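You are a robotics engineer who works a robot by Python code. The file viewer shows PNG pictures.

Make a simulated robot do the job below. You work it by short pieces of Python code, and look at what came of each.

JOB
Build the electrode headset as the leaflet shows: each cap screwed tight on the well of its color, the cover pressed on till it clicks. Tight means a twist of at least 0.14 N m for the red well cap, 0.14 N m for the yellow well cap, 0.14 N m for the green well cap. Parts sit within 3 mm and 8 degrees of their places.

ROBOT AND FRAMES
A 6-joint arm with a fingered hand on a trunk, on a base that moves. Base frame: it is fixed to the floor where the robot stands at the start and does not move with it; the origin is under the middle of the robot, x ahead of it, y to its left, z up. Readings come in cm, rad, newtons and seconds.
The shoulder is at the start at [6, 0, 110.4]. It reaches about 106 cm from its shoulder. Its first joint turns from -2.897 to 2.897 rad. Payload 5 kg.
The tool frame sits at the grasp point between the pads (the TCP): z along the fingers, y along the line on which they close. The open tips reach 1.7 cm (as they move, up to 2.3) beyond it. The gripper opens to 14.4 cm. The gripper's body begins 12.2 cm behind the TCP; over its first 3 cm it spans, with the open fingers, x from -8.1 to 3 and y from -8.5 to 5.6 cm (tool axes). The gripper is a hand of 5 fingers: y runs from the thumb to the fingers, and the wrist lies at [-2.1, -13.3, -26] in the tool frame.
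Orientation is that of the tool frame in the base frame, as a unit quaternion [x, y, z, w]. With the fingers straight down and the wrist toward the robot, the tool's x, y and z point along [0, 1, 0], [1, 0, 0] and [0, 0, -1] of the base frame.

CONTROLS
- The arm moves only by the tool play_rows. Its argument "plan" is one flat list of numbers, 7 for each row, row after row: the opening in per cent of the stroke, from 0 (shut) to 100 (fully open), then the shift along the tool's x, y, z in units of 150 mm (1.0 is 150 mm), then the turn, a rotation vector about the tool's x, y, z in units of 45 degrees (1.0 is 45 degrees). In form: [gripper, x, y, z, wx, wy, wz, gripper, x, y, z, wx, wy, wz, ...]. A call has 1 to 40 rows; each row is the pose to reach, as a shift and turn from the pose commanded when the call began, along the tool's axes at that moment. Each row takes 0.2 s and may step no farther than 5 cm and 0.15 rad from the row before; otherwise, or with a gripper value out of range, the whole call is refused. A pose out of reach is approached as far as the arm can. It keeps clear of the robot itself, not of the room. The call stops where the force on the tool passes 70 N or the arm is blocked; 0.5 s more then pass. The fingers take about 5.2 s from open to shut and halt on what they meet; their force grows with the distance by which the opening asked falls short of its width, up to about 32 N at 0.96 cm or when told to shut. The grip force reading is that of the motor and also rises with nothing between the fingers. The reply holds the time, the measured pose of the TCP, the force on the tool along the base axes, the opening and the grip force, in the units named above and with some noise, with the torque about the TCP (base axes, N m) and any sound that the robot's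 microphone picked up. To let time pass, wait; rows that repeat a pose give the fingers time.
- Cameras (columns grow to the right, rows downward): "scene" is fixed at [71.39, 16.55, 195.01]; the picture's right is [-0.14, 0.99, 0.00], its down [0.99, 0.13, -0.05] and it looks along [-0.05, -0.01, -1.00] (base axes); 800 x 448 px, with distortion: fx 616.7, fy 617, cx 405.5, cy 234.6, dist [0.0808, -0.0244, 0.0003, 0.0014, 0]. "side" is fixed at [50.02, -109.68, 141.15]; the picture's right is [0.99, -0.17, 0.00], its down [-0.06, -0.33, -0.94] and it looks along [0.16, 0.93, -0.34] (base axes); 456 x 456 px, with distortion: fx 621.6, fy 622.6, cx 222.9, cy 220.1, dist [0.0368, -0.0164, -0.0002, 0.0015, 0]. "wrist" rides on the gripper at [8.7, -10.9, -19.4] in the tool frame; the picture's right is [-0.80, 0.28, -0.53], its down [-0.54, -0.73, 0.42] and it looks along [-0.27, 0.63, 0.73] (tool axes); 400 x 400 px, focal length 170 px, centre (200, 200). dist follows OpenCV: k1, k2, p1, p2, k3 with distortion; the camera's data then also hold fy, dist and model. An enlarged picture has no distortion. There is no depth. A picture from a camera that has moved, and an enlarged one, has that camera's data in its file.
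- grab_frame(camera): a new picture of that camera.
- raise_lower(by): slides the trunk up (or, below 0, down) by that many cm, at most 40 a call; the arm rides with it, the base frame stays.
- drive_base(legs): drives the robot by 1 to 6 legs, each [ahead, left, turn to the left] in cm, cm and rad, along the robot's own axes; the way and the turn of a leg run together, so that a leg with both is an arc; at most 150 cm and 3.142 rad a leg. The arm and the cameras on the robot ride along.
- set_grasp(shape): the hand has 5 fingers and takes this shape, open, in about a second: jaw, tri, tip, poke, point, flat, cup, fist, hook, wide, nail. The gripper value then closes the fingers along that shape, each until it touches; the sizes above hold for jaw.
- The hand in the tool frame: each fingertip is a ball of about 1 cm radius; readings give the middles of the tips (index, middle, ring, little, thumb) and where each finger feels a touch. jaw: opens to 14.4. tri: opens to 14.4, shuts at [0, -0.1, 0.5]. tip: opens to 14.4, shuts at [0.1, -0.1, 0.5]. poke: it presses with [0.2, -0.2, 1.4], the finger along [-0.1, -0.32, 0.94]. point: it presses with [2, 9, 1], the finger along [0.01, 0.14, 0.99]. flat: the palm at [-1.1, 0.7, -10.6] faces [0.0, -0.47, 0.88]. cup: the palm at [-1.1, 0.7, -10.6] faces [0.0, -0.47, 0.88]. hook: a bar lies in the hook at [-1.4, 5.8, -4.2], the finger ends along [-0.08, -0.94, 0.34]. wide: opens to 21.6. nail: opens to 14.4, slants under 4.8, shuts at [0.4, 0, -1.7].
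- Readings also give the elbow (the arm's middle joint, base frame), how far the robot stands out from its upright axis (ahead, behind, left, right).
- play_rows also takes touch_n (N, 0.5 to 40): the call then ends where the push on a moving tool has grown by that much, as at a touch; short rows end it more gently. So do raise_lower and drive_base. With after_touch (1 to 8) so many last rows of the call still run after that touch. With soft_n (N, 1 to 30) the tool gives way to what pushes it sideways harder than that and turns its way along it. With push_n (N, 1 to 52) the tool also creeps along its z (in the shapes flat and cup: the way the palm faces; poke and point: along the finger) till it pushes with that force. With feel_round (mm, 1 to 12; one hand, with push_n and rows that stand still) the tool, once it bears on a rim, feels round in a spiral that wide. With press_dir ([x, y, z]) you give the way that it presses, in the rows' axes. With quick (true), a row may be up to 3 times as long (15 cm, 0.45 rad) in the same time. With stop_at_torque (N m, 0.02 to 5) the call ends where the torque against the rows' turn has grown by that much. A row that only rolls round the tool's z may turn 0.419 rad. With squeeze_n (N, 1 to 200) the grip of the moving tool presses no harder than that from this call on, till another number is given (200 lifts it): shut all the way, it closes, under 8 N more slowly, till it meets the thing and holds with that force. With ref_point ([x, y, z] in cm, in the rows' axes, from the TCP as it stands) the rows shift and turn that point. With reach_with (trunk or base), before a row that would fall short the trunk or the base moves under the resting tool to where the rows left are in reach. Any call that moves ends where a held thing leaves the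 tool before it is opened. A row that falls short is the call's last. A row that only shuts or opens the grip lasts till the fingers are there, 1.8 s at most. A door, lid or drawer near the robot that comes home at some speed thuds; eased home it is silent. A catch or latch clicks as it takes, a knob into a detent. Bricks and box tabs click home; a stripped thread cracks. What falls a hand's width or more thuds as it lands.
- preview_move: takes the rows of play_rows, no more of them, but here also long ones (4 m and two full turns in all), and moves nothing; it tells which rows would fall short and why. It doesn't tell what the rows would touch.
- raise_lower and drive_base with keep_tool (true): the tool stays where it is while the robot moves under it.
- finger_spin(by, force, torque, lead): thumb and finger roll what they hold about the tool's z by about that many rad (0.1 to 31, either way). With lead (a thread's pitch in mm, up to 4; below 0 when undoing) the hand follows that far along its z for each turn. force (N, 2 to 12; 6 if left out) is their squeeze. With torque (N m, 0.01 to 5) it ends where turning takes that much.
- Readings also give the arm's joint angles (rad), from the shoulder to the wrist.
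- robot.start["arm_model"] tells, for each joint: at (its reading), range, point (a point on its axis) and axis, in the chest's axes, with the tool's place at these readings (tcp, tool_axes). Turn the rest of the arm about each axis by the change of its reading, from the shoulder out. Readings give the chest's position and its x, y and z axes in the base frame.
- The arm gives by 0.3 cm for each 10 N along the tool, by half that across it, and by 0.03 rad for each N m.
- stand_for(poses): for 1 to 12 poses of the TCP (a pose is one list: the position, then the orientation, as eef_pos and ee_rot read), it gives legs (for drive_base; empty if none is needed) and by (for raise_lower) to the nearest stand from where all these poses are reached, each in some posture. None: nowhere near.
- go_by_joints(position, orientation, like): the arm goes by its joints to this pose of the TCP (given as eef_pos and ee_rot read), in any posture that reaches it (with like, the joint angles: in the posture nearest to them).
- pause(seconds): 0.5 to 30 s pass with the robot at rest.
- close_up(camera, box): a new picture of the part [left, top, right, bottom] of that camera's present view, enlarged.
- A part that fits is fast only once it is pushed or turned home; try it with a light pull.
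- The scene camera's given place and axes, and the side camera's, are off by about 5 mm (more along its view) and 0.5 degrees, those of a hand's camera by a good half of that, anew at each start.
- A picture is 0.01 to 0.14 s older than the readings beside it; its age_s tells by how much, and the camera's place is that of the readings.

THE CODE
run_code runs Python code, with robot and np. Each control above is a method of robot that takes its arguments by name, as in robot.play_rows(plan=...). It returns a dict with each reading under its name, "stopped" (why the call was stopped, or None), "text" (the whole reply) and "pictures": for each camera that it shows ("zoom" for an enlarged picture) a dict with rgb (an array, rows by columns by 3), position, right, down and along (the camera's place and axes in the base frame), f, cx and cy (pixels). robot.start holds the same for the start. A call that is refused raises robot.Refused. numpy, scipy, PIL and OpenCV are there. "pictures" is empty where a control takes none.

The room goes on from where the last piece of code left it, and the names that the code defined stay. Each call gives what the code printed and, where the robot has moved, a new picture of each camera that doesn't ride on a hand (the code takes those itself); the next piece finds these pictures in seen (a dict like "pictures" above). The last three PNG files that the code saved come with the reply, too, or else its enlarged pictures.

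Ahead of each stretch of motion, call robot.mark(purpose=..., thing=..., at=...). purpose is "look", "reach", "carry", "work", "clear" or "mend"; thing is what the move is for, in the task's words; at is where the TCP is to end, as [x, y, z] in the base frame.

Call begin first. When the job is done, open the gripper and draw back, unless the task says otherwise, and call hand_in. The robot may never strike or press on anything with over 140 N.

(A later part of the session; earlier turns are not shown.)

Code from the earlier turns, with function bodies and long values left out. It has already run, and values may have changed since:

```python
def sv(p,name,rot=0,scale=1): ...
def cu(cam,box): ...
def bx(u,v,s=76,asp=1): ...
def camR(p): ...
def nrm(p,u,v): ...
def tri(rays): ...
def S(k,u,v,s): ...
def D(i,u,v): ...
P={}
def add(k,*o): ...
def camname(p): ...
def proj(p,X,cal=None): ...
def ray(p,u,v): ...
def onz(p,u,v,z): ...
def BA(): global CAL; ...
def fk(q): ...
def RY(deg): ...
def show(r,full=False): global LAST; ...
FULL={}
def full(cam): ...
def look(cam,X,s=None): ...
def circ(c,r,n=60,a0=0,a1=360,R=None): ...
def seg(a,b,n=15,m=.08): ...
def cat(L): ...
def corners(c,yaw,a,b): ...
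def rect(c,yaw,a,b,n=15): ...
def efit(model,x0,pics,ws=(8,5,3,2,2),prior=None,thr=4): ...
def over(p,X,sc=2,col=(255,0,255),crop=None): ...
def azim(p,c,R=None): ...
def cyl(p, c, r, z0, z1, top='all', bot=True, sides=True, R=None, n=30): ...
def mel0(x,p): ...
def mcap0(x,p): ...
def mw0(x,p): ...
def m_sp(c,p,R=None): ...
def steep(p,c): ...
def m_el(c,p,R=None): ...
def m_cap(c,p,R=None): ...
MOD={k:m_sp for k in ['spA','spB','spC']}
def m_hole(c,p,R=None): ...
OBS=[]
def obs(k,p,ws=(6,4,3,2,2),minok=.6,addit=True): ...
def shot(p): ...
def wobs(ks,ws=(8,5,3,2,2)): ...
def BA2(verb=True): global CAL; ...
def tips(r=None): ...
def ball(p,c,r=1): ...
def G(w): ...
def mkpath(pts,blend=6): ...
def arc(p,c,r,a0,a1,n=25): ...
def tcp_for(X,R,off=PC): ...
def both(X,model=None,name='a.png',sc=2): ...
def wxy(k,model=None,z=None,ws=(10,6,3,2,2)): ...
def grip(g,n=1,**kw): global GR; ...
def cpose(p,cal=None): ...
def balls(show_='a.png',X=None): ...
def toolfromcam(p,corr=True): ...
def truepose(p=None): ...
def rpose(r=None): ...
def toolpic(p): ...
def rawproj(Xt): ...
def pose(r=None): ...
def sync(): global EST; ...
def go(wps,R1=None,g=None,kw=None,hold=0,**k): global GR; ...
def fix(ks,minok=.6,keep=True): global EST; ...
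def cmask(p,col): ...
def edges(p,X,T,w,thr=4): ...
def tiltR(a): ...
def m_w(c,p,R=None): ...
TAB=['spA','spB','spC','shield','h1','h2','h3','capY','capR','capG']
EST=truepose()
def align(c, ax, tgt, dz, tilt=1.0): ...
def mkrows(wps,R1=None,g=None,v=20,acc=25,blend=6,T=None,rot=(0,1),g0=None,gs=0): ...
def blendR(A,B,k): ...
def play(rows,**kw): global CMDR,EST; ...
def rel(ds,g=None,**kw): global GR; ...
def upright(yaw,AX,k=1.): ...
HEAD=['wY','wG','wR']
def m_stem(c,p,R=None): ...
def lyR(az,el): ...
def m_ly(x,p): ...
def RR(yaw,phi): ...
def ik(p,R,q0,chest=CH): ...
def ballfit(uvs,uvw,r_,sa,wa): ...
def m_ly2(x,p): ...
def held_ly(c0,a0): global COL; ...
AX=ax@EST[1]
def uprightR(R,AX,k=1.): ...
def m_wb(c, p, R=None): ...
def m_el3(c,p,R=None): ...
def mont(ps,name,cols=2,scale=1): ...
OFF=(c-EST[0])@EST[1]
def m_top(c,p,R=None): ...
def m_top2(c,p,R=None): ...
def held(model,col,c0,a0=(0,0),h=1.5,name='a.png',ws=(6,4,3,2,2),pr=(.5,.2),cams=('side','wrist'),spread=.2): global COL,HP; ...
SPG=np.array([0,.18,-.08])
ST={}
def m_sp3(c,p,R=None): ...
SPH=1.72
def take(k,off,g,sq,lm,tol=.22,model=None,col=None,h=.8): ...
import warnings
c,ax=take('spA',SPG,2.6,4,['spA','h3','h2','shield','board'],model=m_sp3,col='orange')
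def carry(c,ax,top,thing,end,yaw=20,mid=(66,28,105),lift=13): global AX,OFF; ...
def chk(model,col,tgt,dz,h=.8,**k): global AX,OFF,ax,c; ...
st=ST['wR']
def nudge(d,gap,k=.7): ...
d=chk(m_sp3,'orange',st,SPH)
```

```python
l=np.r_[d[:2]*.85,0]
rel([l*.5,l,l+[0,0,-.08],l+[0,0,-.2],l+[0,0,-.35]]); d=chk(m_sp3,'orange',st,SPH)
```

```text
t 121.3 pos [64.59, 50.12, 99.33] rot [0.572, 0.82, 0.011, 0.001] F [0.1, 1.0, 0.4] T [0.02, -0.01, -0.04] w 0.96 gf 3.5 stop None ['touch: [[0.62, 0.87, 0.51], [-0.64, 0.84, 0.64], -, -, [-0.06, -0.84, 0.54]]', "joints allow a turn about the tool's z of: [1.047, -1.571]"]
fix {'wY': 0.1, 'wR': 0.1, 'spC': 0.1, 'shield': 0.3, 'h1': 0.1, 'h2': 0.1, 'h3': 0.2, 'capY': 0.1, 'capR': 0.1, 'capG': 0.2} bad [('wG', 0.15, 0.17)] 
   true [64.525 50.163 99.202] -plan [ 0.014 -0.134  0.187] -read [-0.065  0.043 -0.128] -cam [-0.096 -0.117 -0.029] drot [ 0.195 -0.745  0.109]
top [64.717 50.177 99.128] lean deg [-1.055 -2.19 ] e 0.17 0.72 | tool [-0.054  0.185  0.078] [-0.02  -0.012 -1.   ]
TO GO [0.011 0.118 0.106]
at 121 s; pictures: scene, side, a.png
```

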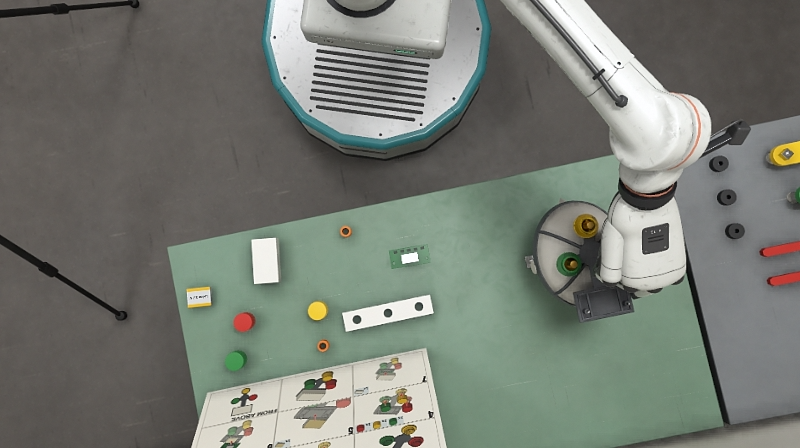

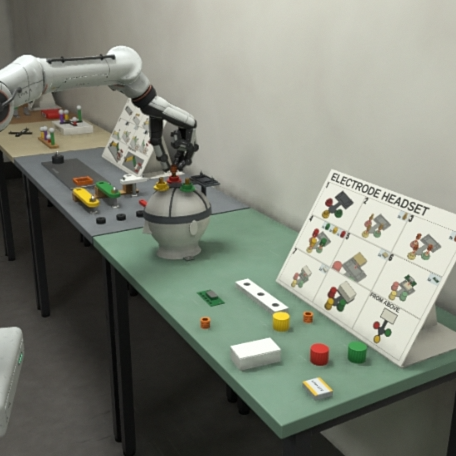

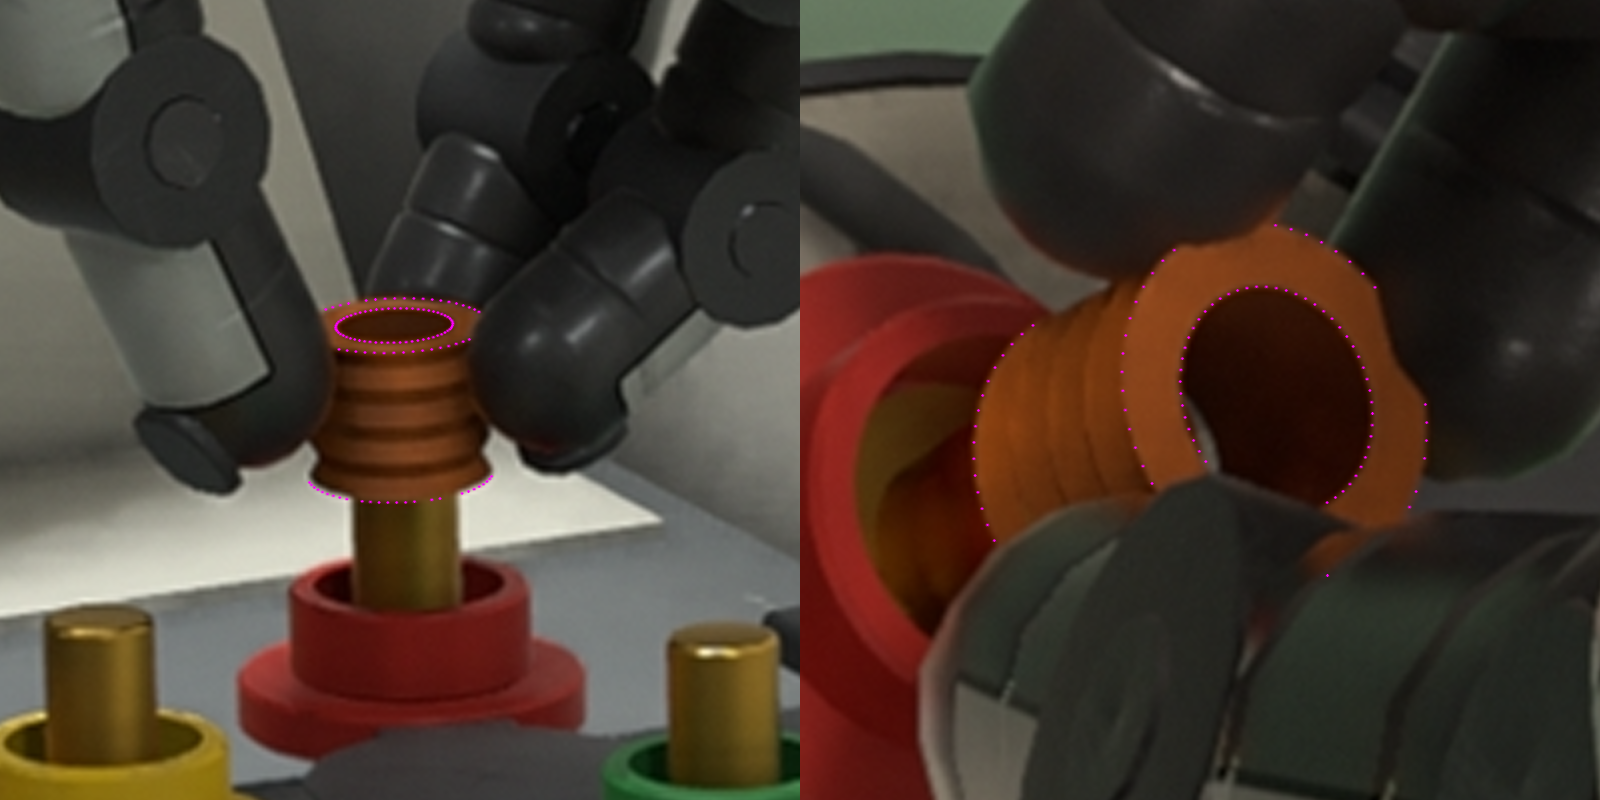

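```python
l=np.array([.06,.15,0])
rel([l*.5,l*.7+[0,0,-.1],l*.8+[0,0,-.3],l+[0,0,-.6],l+[0,0,-.9],l+[0,0,-1.2],l+[0,0,-1.45],l+[0,0,-1.65]],touch_n=2.5); d=chk(m_sp3,'orange',P['wR'],SPH)
```

```text
t 123.6 pos [64.67, 50.35, 97.85] rot [0.572, 0.82, 0.011, 0.001] F [0.3, -0.2, 1.1] T [-0.02, 0.02, 0.01] w 0.9 gf 3.9 stop stopped in row 8: the force on the tool changed by as much as was asked; the commanded pose now lies on the row's line, as far along as the tool got ['touch: [[0.71, 0.92, 0.62], [-0.63, 0.99, 0.6], -, -, [-0.03, -0.74, 0.52]]', "joints allow a turn about the tool's z of: [1.047, -1.571]", "stopped in row 8: the force on the tool changed by as much as was asked; the commanded pose now lies on the row's line, as far along as the tool got"]
fix {'wY': 0.1, 'spC': 0.0, 'shield': 0.2, 'h1': 0.1, 'h2': 0.1, 'h3': 0.1, 'capY': 0.1, 'capR': 0.1, 'capG': 0.2} bad [('wG', 0.18, 0.18), ('wR', 0.16, 0.32)] 
   true [64.484 50.374 97.83 ] -plan [-0.113 -0.006 -0.005] -read [-0.186  0.024 -0.02 ] -cam [-0.04  -0.035  0.009] drot [-1.024 -0.318 -0.014]
top [64.778 50.444 97.758] lean deg [ 2.158 -0.68 ] e 0.2 0.74 | tool [-0.036  0.299  0.077] [-0.015  0.05  -0.999]
TO GO [ 0.109 -0.05   0.064]
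at 124 s; pictures: scene, side, a.png
```

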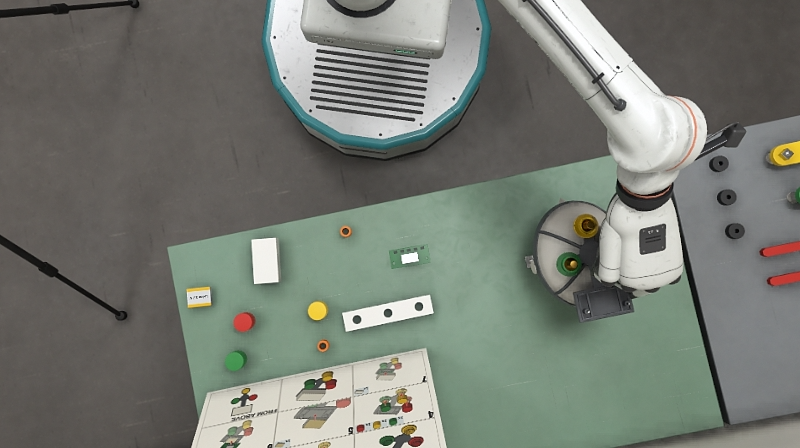

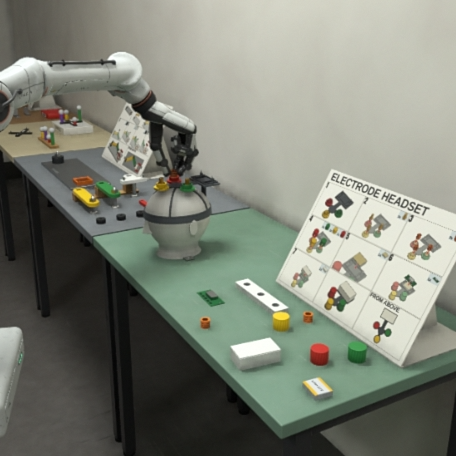

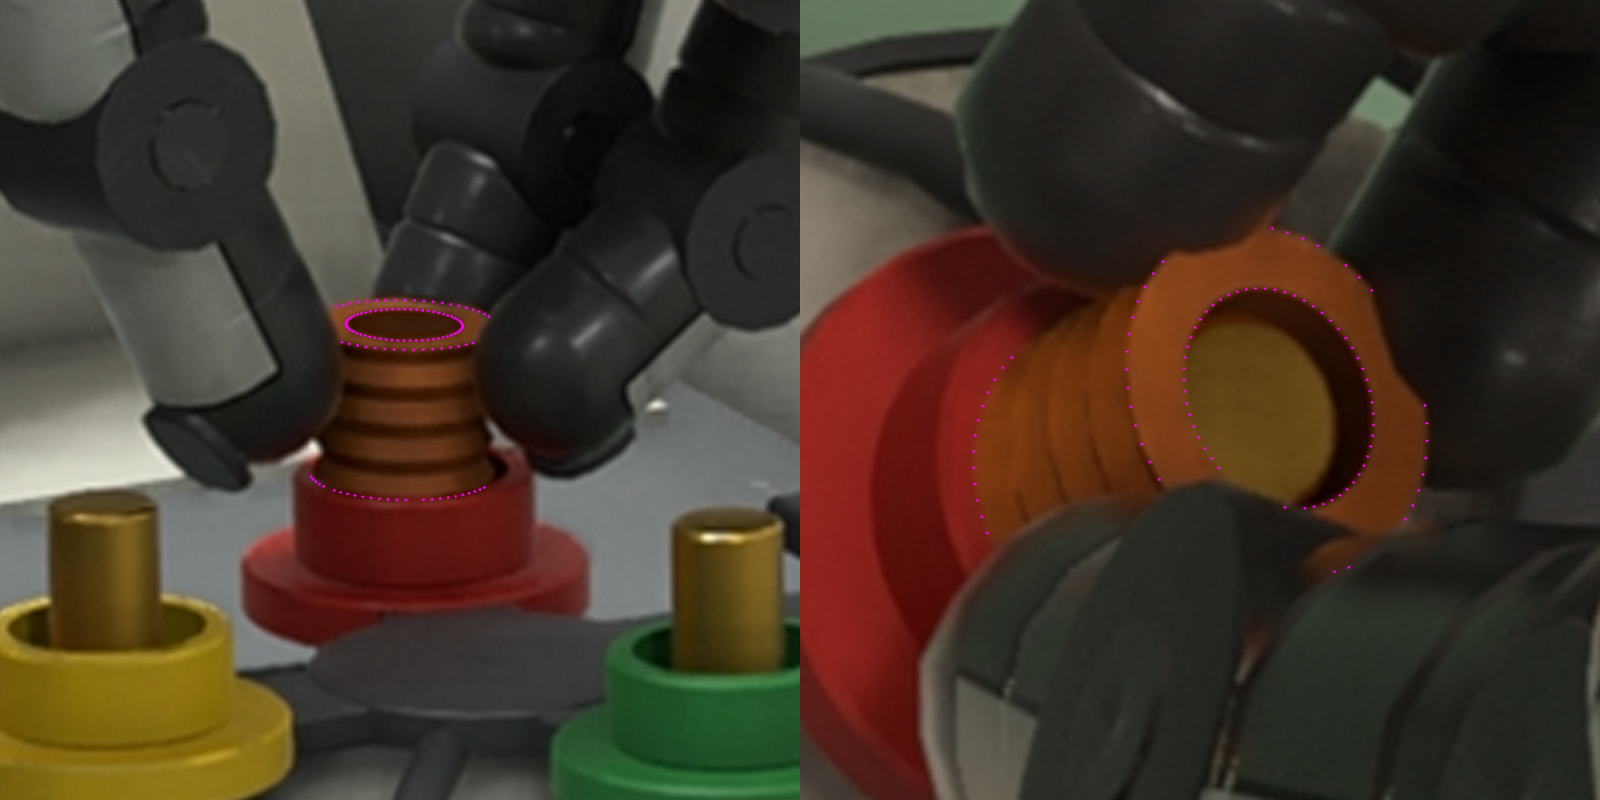

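```python
l=np.array([.14,-.06,0])
rel([l*.4+[0,0,.08],l+[0,0,.08],l,l+[0,0,-.15],l+[0,0,-.3],l+[0,0,-.42]],touch_n=3); d=chk(m_sp3,'orange',P['wR'],SPH)
```

```text
t 125.5 pos [64.76, 50.4, 97.77] rot [0.572, 0.82, 0.011, 0.001] F [-0.5, 0.3, 1.4] T [0.01, -0.03, -0.01] w 0.91 gf 4.0 stop stopped in row 6: the force on the tool changed by as much as was asked; the commanded pose now lies on the row's line, as far along as the tool got ['touch: [[0.68, 0.91, 0.63], [-0.69, 0.97, 0.92], -, -, [-0.13, -0.85, 0.48]]', "joints allow a turn about the tool's z of: [1.047, -1.571]", "stopped in row 6: the force on the tool changed by as much as was asked; the commanded pose now lies on the row's line, as far along as the tool got"]
fix {'wY': 0.1, 'wR': 0.2, 'spC': 0.1, 'shield': 0.2, 'h1': 0.0, 'h2': 0.1, 'h3': 0.2, 'capY': 0.2, 'capR': 0.1, 'capG': 0.2} bad [('wG', 0.23, 0.21)] 
   true [64.7   50.375 97.654] -plan [-0.071 -0.078 -0.075] -read [-0.06  -0.025 -0.116] -cam [-0.083 -0.132 -0.035] drot [-2.068 -0.024 -0.462]
top [64.925 50.427 97.574] lean deg [0.658 0.061] e 0.19 0.63 | tool [-0.03   0.227  0.084] [ 0.006  0.03  -1.   ]
TO GO [-0.083 -0.01   0.25 ]
at 126 s; pictures: scene, side, a.png
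```

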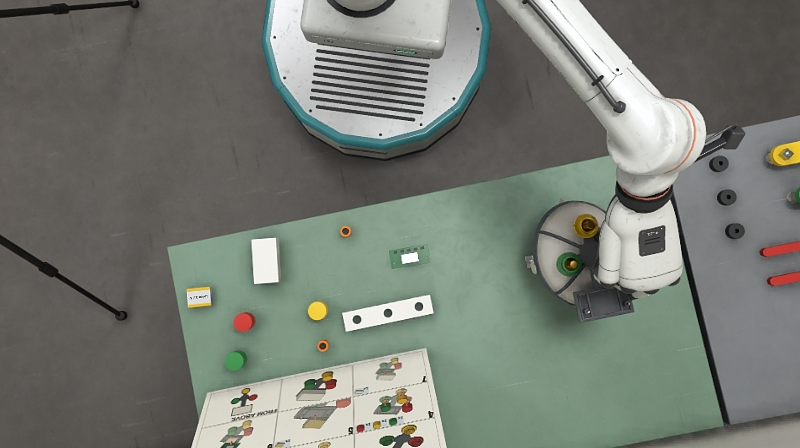

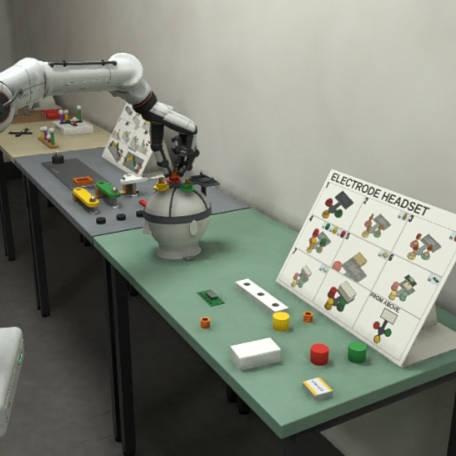

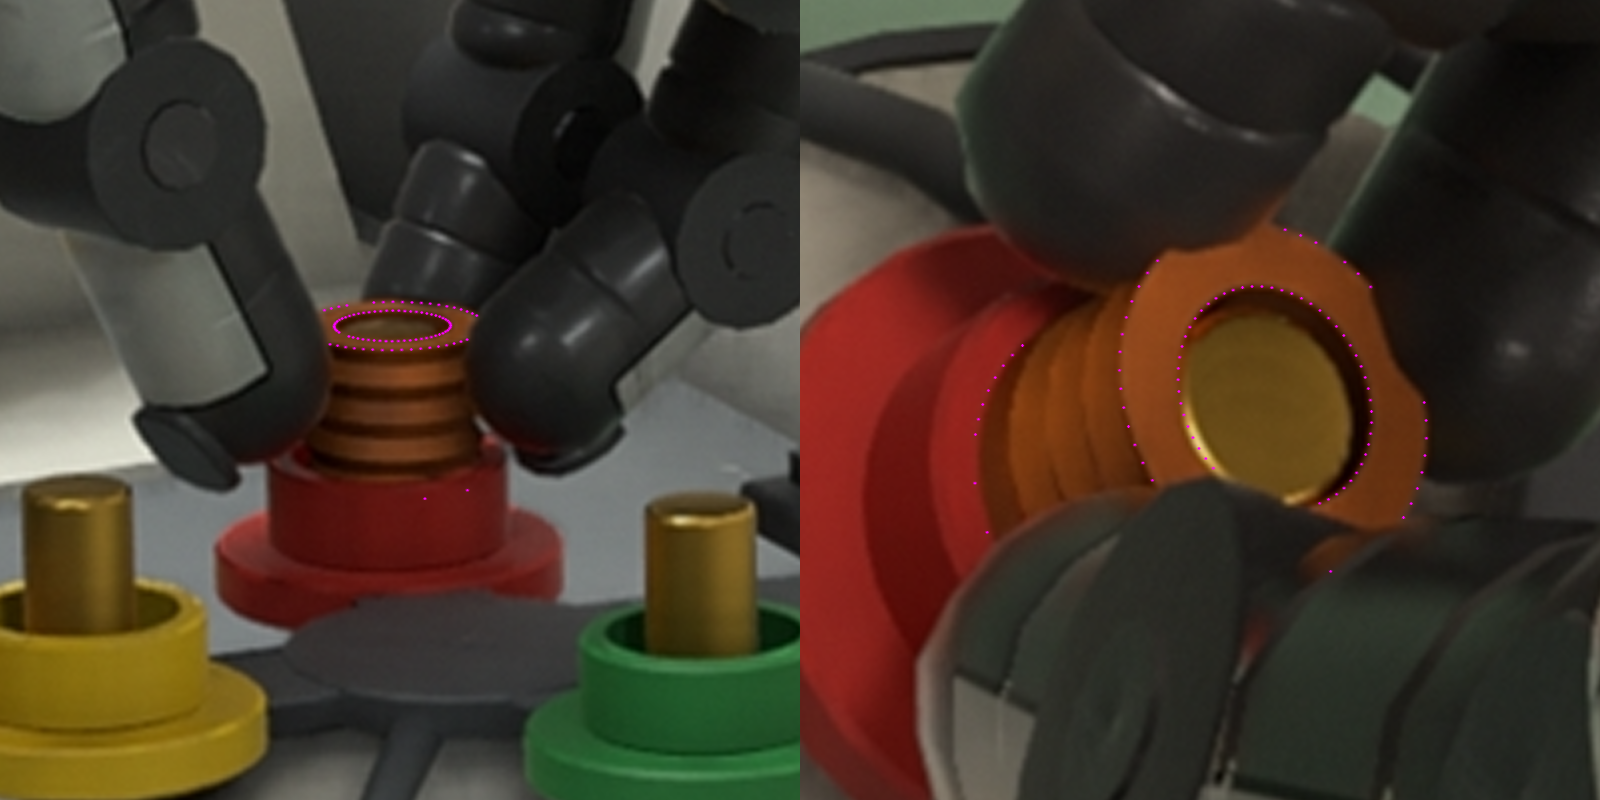

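```python
robot.mark(purpose='clear',thing='spring',at=(EST[0]+[0,0,6]).tolist())
rel([[-.05,0,0],[-.05,0,0]],[0,G(2.8)])
fix(HEAD+TAB,minok=.35); c,ax=held(m_sp,'orange',P['wR']+[0,0,1.1],h=.5); print(c-P['wR'])
```

```text
t 127.4 pos [64.77, 50.39, 97.74] rot [0.573, 0.819, 0.011, 0.001] F [0.2, 0.5, 0.5] T [-0.02, 0.02, 0.03] w 2.82 gf 0.1 stop None ["joints allow a turn about the tool's z of: [1.047, -1.571]"]
fix {'wY': 0.1, 'wR': 0.2, 'spC': 0.1, 'shield': 0.2, 'h1': 0.1, 'h2': 0.1, 'h3': 0.1, 'capY': 0.2, 'capR': 0.1, 'capG': 0.2} bad [('wG', 0.65, 0.21)] 
   true [64.706 50.373 97.622] -plan [ 0.055 -0.003 -0.032] -read [-0.064 -0.017 -0.118] -cam [-0.076 -0.135 -0.039] drot [ 0.073  0.513 -0.058]
top [64.86  50.412 97.099] lean deg [-0.384 -0.129] e 0.18 0.73 | tool [-0.022  0.149  0.526] [ 0.01   0.011 -1.   ]
[ 0.038 -0.003  0.994]
at 127 s; pictures: scene, side, a.png
```

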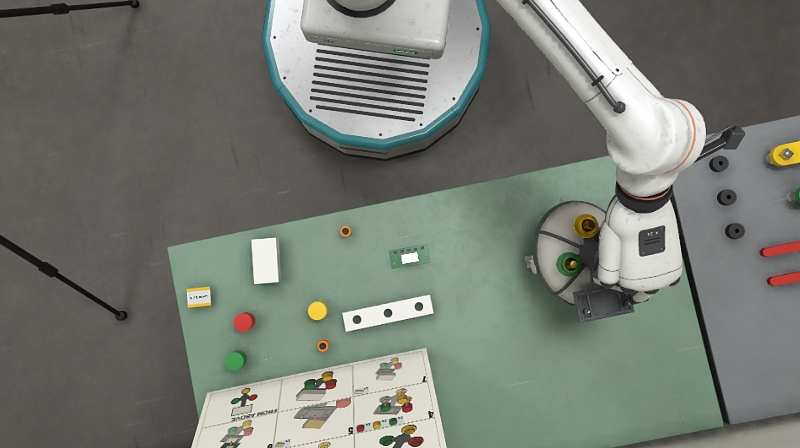

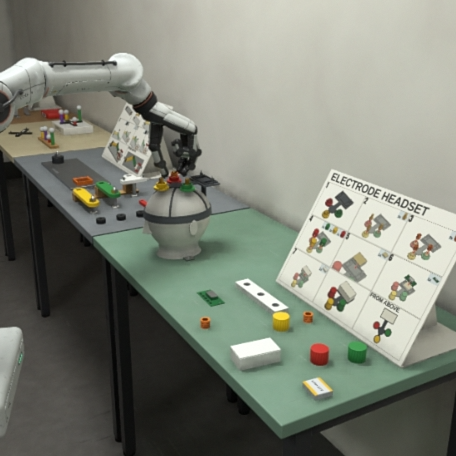

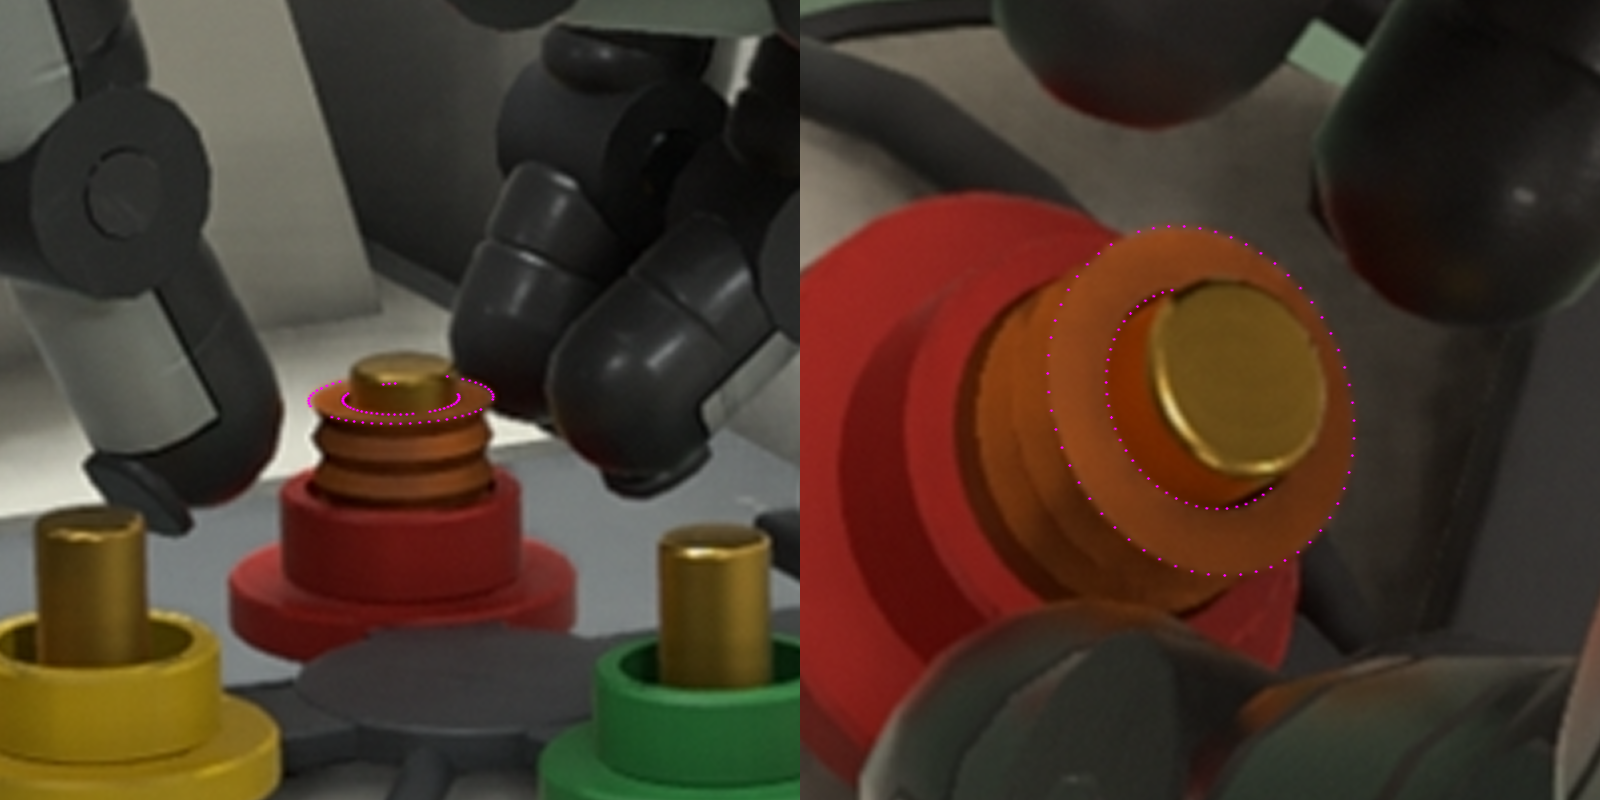

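```python
def fetch(k,off,g,thing,yaw=0,up=2.8,mid=(66,28,104),over_=(0,0,13)):
    X=P[k]; R=RY(yaw); tgt=tcp_for(X,R,off); p0=EST[0]
    o=obs(k,look('side',X),addit=False); o2=obs(k,look('scene',X),addit=False); print(o,o2)
    assert (o and o[-1] and max(np.abs(o[2]))<.1) or (o2 and o2[-1] and max(np.abs(o2[2]))<.1),'moved?'
    robot.mark(purpose='reach',thing=thing,at=tgt.tolist())
    go([p0+[0,0,7.5],np.array(mid,float),tgt+over_,tgt+[0,0,up]],R,G(g),v=24,acc=28,blend=10,rot=(.1,.85))
    o=obs(k,look('side',X),addit=False); print(o)
    fix(list(dict.fromkeys(TAB+[k,'cover'])),minok=.5); print('in tool',(X-EST[0])@EST[1])
    both(X-[0,0,.5],lambda p:MOD[k](X,p))
    return any(o_['k']==k and shot(o_['p'])==shot(FULL['wrist']) for o_ in OBS)
SPG=np.array([-.03,.2,-.05])
if fetch('spB',SPG,3.0,'spring',5):
    c,ax=take('spB',SPG,2.6,4,TAB,model=m_sp3,col='orange')
```

```text
('spB', 'side', [-0.01, -0.01], 0.11, 0.97, True) ('spB', 'scene', [-0.01, -0.0], 0.12, 1.0, True)
t 131.3 pos [66.14, 4.32, 80.62] rot [0.676, 0.737, 0.001, -0.001] F [-0.3, 0.0, 0.4] T [0.01, 0.0, -0.02] w 3.06 gf 0.0 stop None ["joints allow a turn about the tool's z of: [0.0, 0.0]"]
('spB', 'side', [-0.01, -0.01], 0.13, 0.97, True)
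fix {'spB': 0.3, 'spC': 0.1, 'shield': 0.7, 'h1': 0.1, 'h2': 0.2, 'h3': 0.2} bad [('capY', 0.0, 0.02), ('capR', 0.19, 0.08), ('capG', 0.6, 0.18), ('cover', 0.17, 0.28)] 
   true [66.092  4.517 80.561] -plan [-0.046 -0.107 -0.042] -read [-0.048  0.197 -0.059] -cam [ 0.088 -0.035  0.126] drot [ 2.735 -2.779 -0.159]
in tool [0.068 0.25  2.708]
t 132.9 pos [66.13, 4.55, 77.85] rot [0.676, 0.737, 0.001, 0.001] F [-0.9, 0.5, 0.0] T [0.01, -0.01, -0.01] w 2.78 gf 0.0 stop None ["joints allow a turn about the tool's z of: [0.0, 0.0]"]
fix {'spB': 0.2, 'spC': 0.1, 'shield': 0.4, 'h1': 0.0, 'h2': 0.2, 'h3': 0.3} bad [('capY', 0.93, 0.1), ('capR', 0.21, 0.11), ('capG', 0.26, 0.08)] 
   true [66.137  4.663 77.877] -plan [0.01  0.066 0.074] -read [0.007 0.113 0.027] -cam [-0.144 -0.017  0.066] drot [-0.593 -1.571 -0.121]
err [-0.039 -0.003  0.074] [[1.19, 2.3, 0.51], [-1.19, 2.27, 0.5], [-3.52, -0.98, -7.9], [-5.24, -1.1, -8.69], [0.01, -2.44, 0.43]]
t 134.4 pos [66.13, 4.55, 77.88] rot [0.676, 0.737, 0.002, 0.0] F [0.5, -0.2, 0.7] T [0.0, -0.01, -0.01] w 1.43 gf 3.5 stop None ['mean force: [0.01, 0.16, 0.22]', 'touch: [[0.65, 0.91, 0.47], [-0.81, 0.89, 0.48], -, -, [-0.03, -0.81, 0.37]]', "joints allow a turn about the tool's z of: [0.0, 0.0]"]
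[[1.27, 1.47, 0.59], [-1.22, 1.62, 0.49], [-3.51, -1.01, -8.45], [-5.14, -1.02, -9.36], [-0.02, -1.8, 0.33]]
top [66.321  4.632 77.884] lean deg [1.896 0.307] e 0.19 0.61 | tool [-0.047  0.181 -0.007] [ 0.003  0.037 -0.999]
at 134 s; pictures: scene, side, a.png
```

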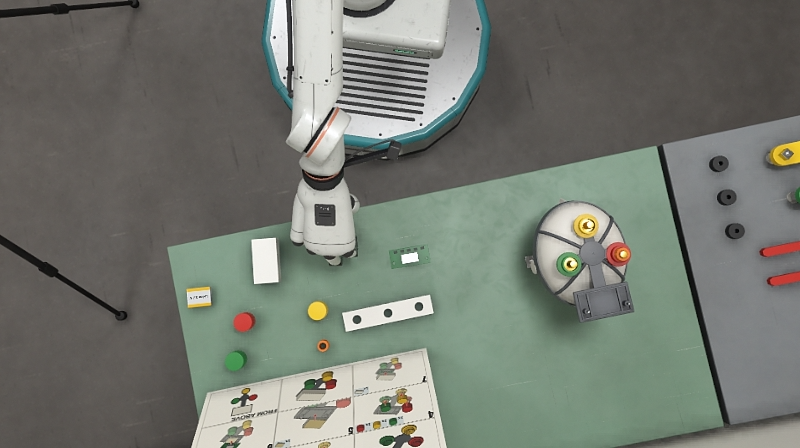

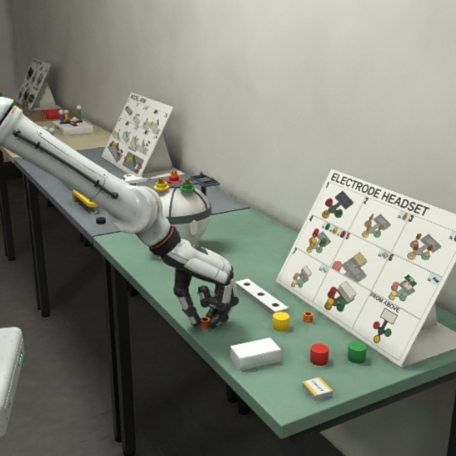

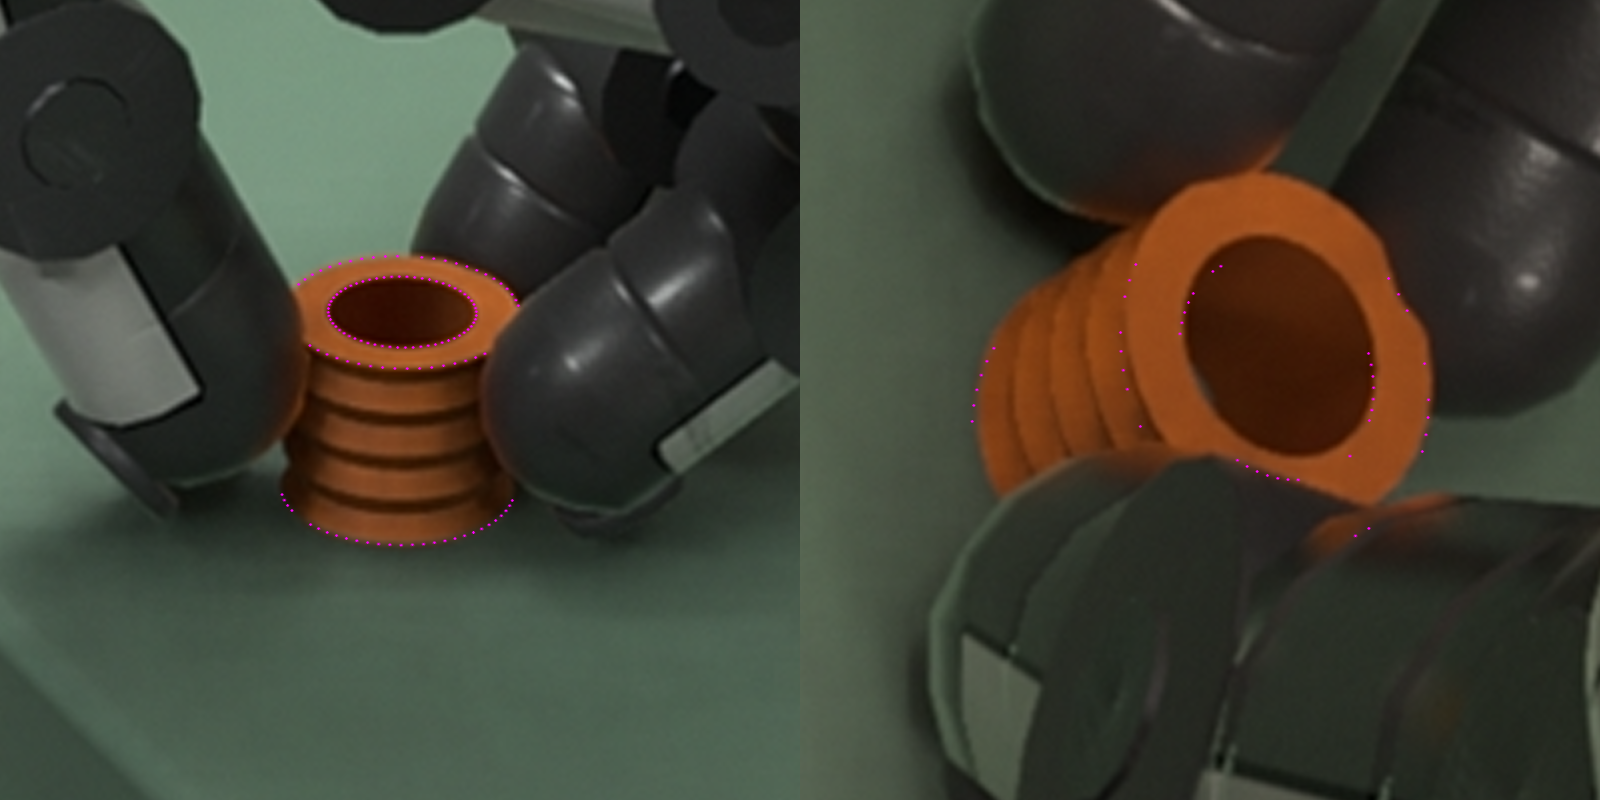

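```python
def take(k,off,g,sq,lm,tol=.22,model=None,col=None,h=.8):
    X=P[k]; tgt=tcp_for(X,EST[1],off); d=tgt-EST[0]; tgt[:2]-=np.clip(.25*d[:2],-.1,.1)
    go([tgt+[0,0,-d[2]*.55],tgt],None,G(g),v=4,acc=6,blend=.8)
    fix(lm,minok=.45); e=(X-EST[0])@EST[1]-off; print('err',e,LAST['fingertips'])
    if np.linalg.norm(e[:2])<tol and abs(e[2])<.25:
        rel([[0,0,0]],0,squeeze_n=sq); print(LAST['fingertips'])
        if k in TAB: TAB.remove(k)
        fix([a for a in lm if a!=k],minok=.45)
        return held(model,col,X,h=h)
    both(X-[0,0,.5],lambda p:MOD[k](X,p)); return None,None
fix(TAB,minok=.45); c,ax=held(m_sp3,'orange',c,h=.8)
st=ST['wG']; w=P['wG']
carry(c,ax,st+[0,0,SPH+.9],'spring',2.7,mid=(66,24,105),lift=16)
d=chk(m_sp3,'orange',st,SPH)
```

```text
fix {'spC': 0.3, 'shield': 0.2, 'h1': 0.2, 'h2': 0.2, 'h3': 0.4} bad [('capY', 0.52, 0.28), ('capR', 0.57, 0.09), ('capG', 0.46, 0.13)] 
   true [66.149  4.684 77.853] -plan [ 0.012  0.021 -0.024] -read [ 0.019  0.134 -0.027] -cam [-0.134 -0.006  0.011] drot [-0.108 -0.43  -0.865]
top [66.328  4.652 77.875] lean deg [2.067 0.304] e 0.19 0.82 | tool [-0.047  0.176 -0.022] [ 0.003  0.04  -0.999]
t 138.4 pos [67.35, 42.91, 100.17] rot [0.576, 0.817, 0.017, 0.012] F [-0.9, -0.1, -0.2] T [0.0, -0.02, -0.02] w 1.18 gf 4.2 stop None ['touch: [[0.65, 0.88, 0.5], [-0.75, 0.73, 0.52], -, -, [0.03, -0.94, 0.36]]', "joints allow a turn about the tool's z of: [1.222, -1.571]"]
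fix {'wY': 0.1, 'wG': 0.1, 'wR': 0.1, 'spC': 0.1, 'shield': 0.3, 'h1': 0.1, 'h2': 0.1, 'h3': 0.1, 'capY': 0.2, 'capR': 0.1, 'capG': 0.2} bad [] 
   true [ 67.294  42.988 100.09 ] -plan [ 0.022  0.072 -0.028] -read [-0.056  0.078 -0.08 ] -cam [-0.005 -0.088  0.017] drot [-5.753  0.552 -4.797]
top [ 67.441  42.986 100.027] lean deg [-3.677 -0.591] e 0.23 0.75 | tool [-0.051  0.136  0.069] [ 0.009 -0.023 -1.   ]
TO GO [-0.1   -0.073 -0.783]
at 138 s; pictures: scene, side, a.png
```

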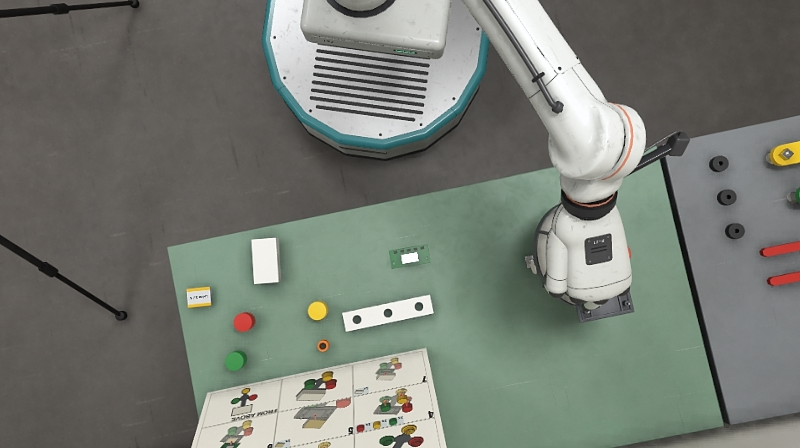

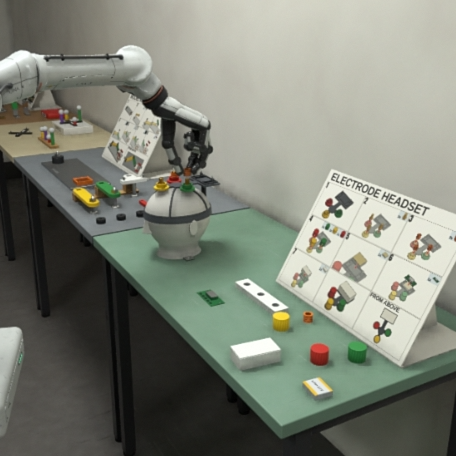

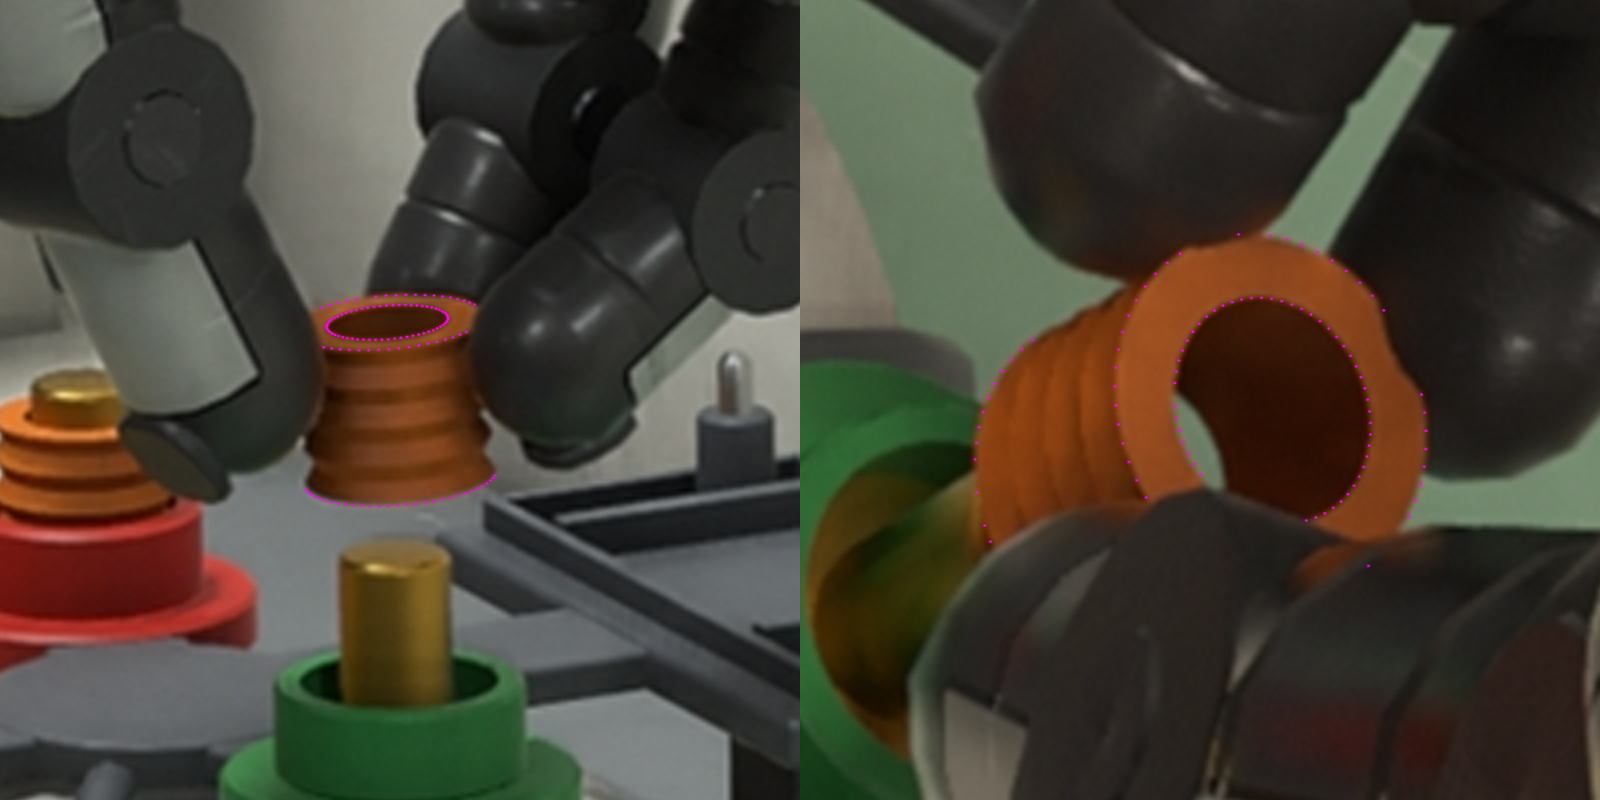

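```python
t,R=align(c,ax,st+[.04,.03,.22],SPH,tilt=.9)
go([t],R,T=1.0); d=chk(m_sp3,'orange',st,SPH)
```

```text
ref [67.551 43.004 98.311] to go [-0.06  -0.043 -0.563]
t 139.9 pos [67.59, 42.83, 99.51] rot [0.575, 0.818, -0.003, -0.011] F [0.4, -0.3, -1.0] T [-0.02, 0.0, -0.02] w 1.35 gf 3.5 stop None ['touch: [[0.51, 0.85, 0.52], [-0.8, 0.8, 0.47], -, -, [0.0, -0.9, 0.35]]', "joints allow a turn about the tool's z of: [1.222, -1.571]"]
fix {'wY': 0.1, 'wG': 0.2, 'wR': 0.1, 'shield': 0.3, 'h1': 0.1, 'h2': 0.1, 'h3': 0.1, 'capY': 0.1, 'capR': 0.1, 'capG': 0.2} bad [('spC', 0.75, 0.49)] 
   true [67.358 42.874 99.524] -plan [ 0.021 -0.087 -0.015] -read [-0.232  0.044  0.014] -cam [-0.113 -0.201 -0.09 ] drot [ 3.978  2.298 -0.697]
top [67.537 42.858 99.487] lean deg [ 2.252 -0.365] e 0.19 0.78 | tool [-0.076  0.163  0.033] [-0.007  0.017 -1.   ]
TO GO [-0.018  0.062 -0.241]
at 140 s; pictures: scene, side, a.png
```

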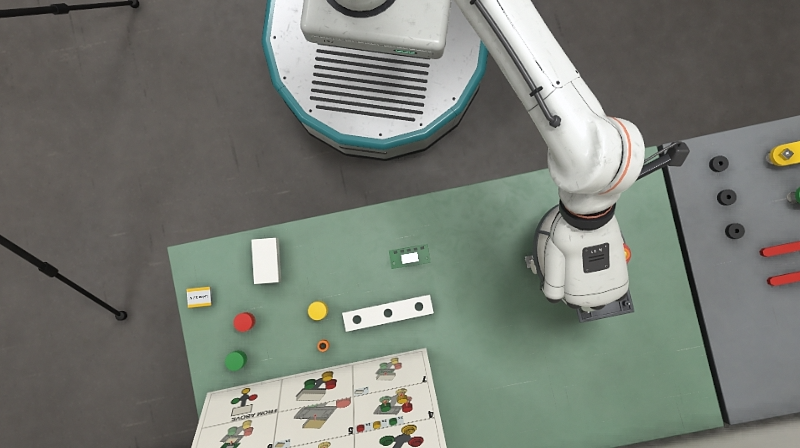

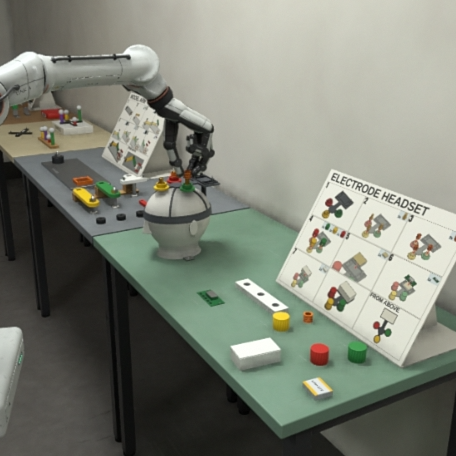

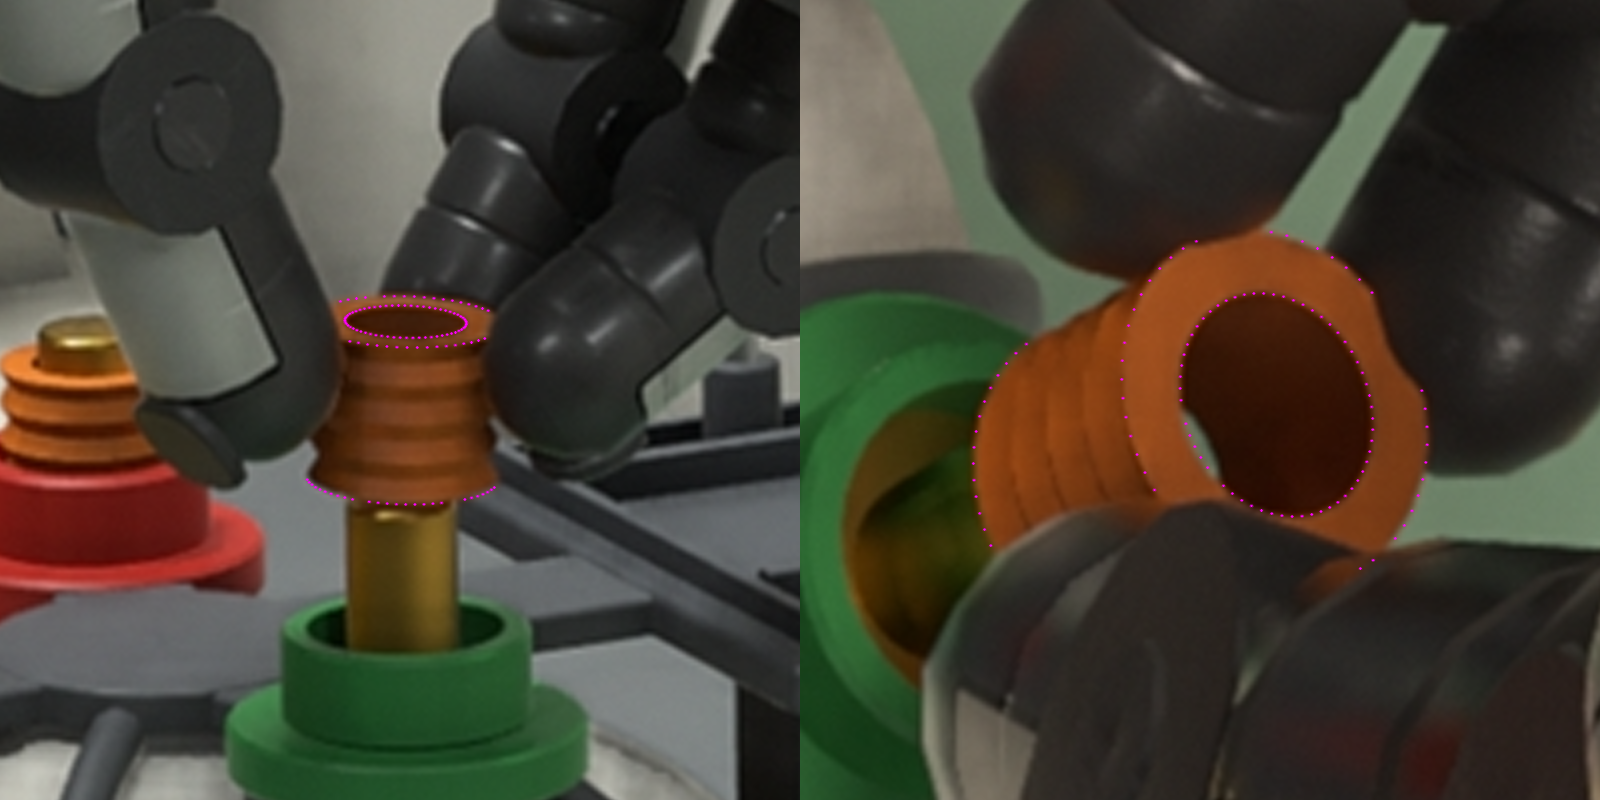

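```python
l=np.array([-.01,.05,0])
rel([l+[0,0,-z] for z in (.08,.2,.35,.55,.85,1.15,1.45,1.7,1.92)],touch_n=2.5); d=chk(m_sp3,'orange',w,SPH)
```

```text
t 142.6 pos [67.44, 42.94, 97.82] rot [0.575, 0.818, -0.002, -0.011] F [-0.3, -1.1, 1.1] T [0.0, -0.02, 0.0] w 1.34 gf 3.7 stop stopped in row 9: the force on the tool changed by as much as was asked; the commanded pose now lies on the row's line, as far along as the tool got ['touch: [[0.66, 0.87, 0.47], [-0.76, 0.79, 0.47], -, -, [-0.03, -0.87, 0.39]]', "joints allow a turn about the tool's z of: [1.222, -1.571]", "stopped in row 9: the force on the tool changed by as much as was asked; the commanded pose now lies on the row's line, as far along as the tool got"]
fix {'wY': 0.0, 'wR': 0.1, 'spC': 0.1, 'shield': 0.3, 'h1': 0.1, 'h2': 0.1, 'h3': 0.1, 'capY': 0.1, 'capR': 0.1, 'capG': 0.2} bad [('wG', 0.26, 0.29)] 
   true [67.322 42.91  97.709] -plan [-0.108 -0.026 -0.041] -read [-0.118 -0.03  -0.111] -cam [-0.098 -0.022  0.03 ] drot [-2.72   0.664 -0.463]
top [67.507 42.88  97.726] lean deg [ 4.464 -1.966] e 0.21 0.79 | tool [-0.09   0.163 -0.021] [-0.046  0.044 -0.998]
TO GO [ 0.105 -0.052  0.091]
at 143 s; pictures: scene, side, a.png
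```

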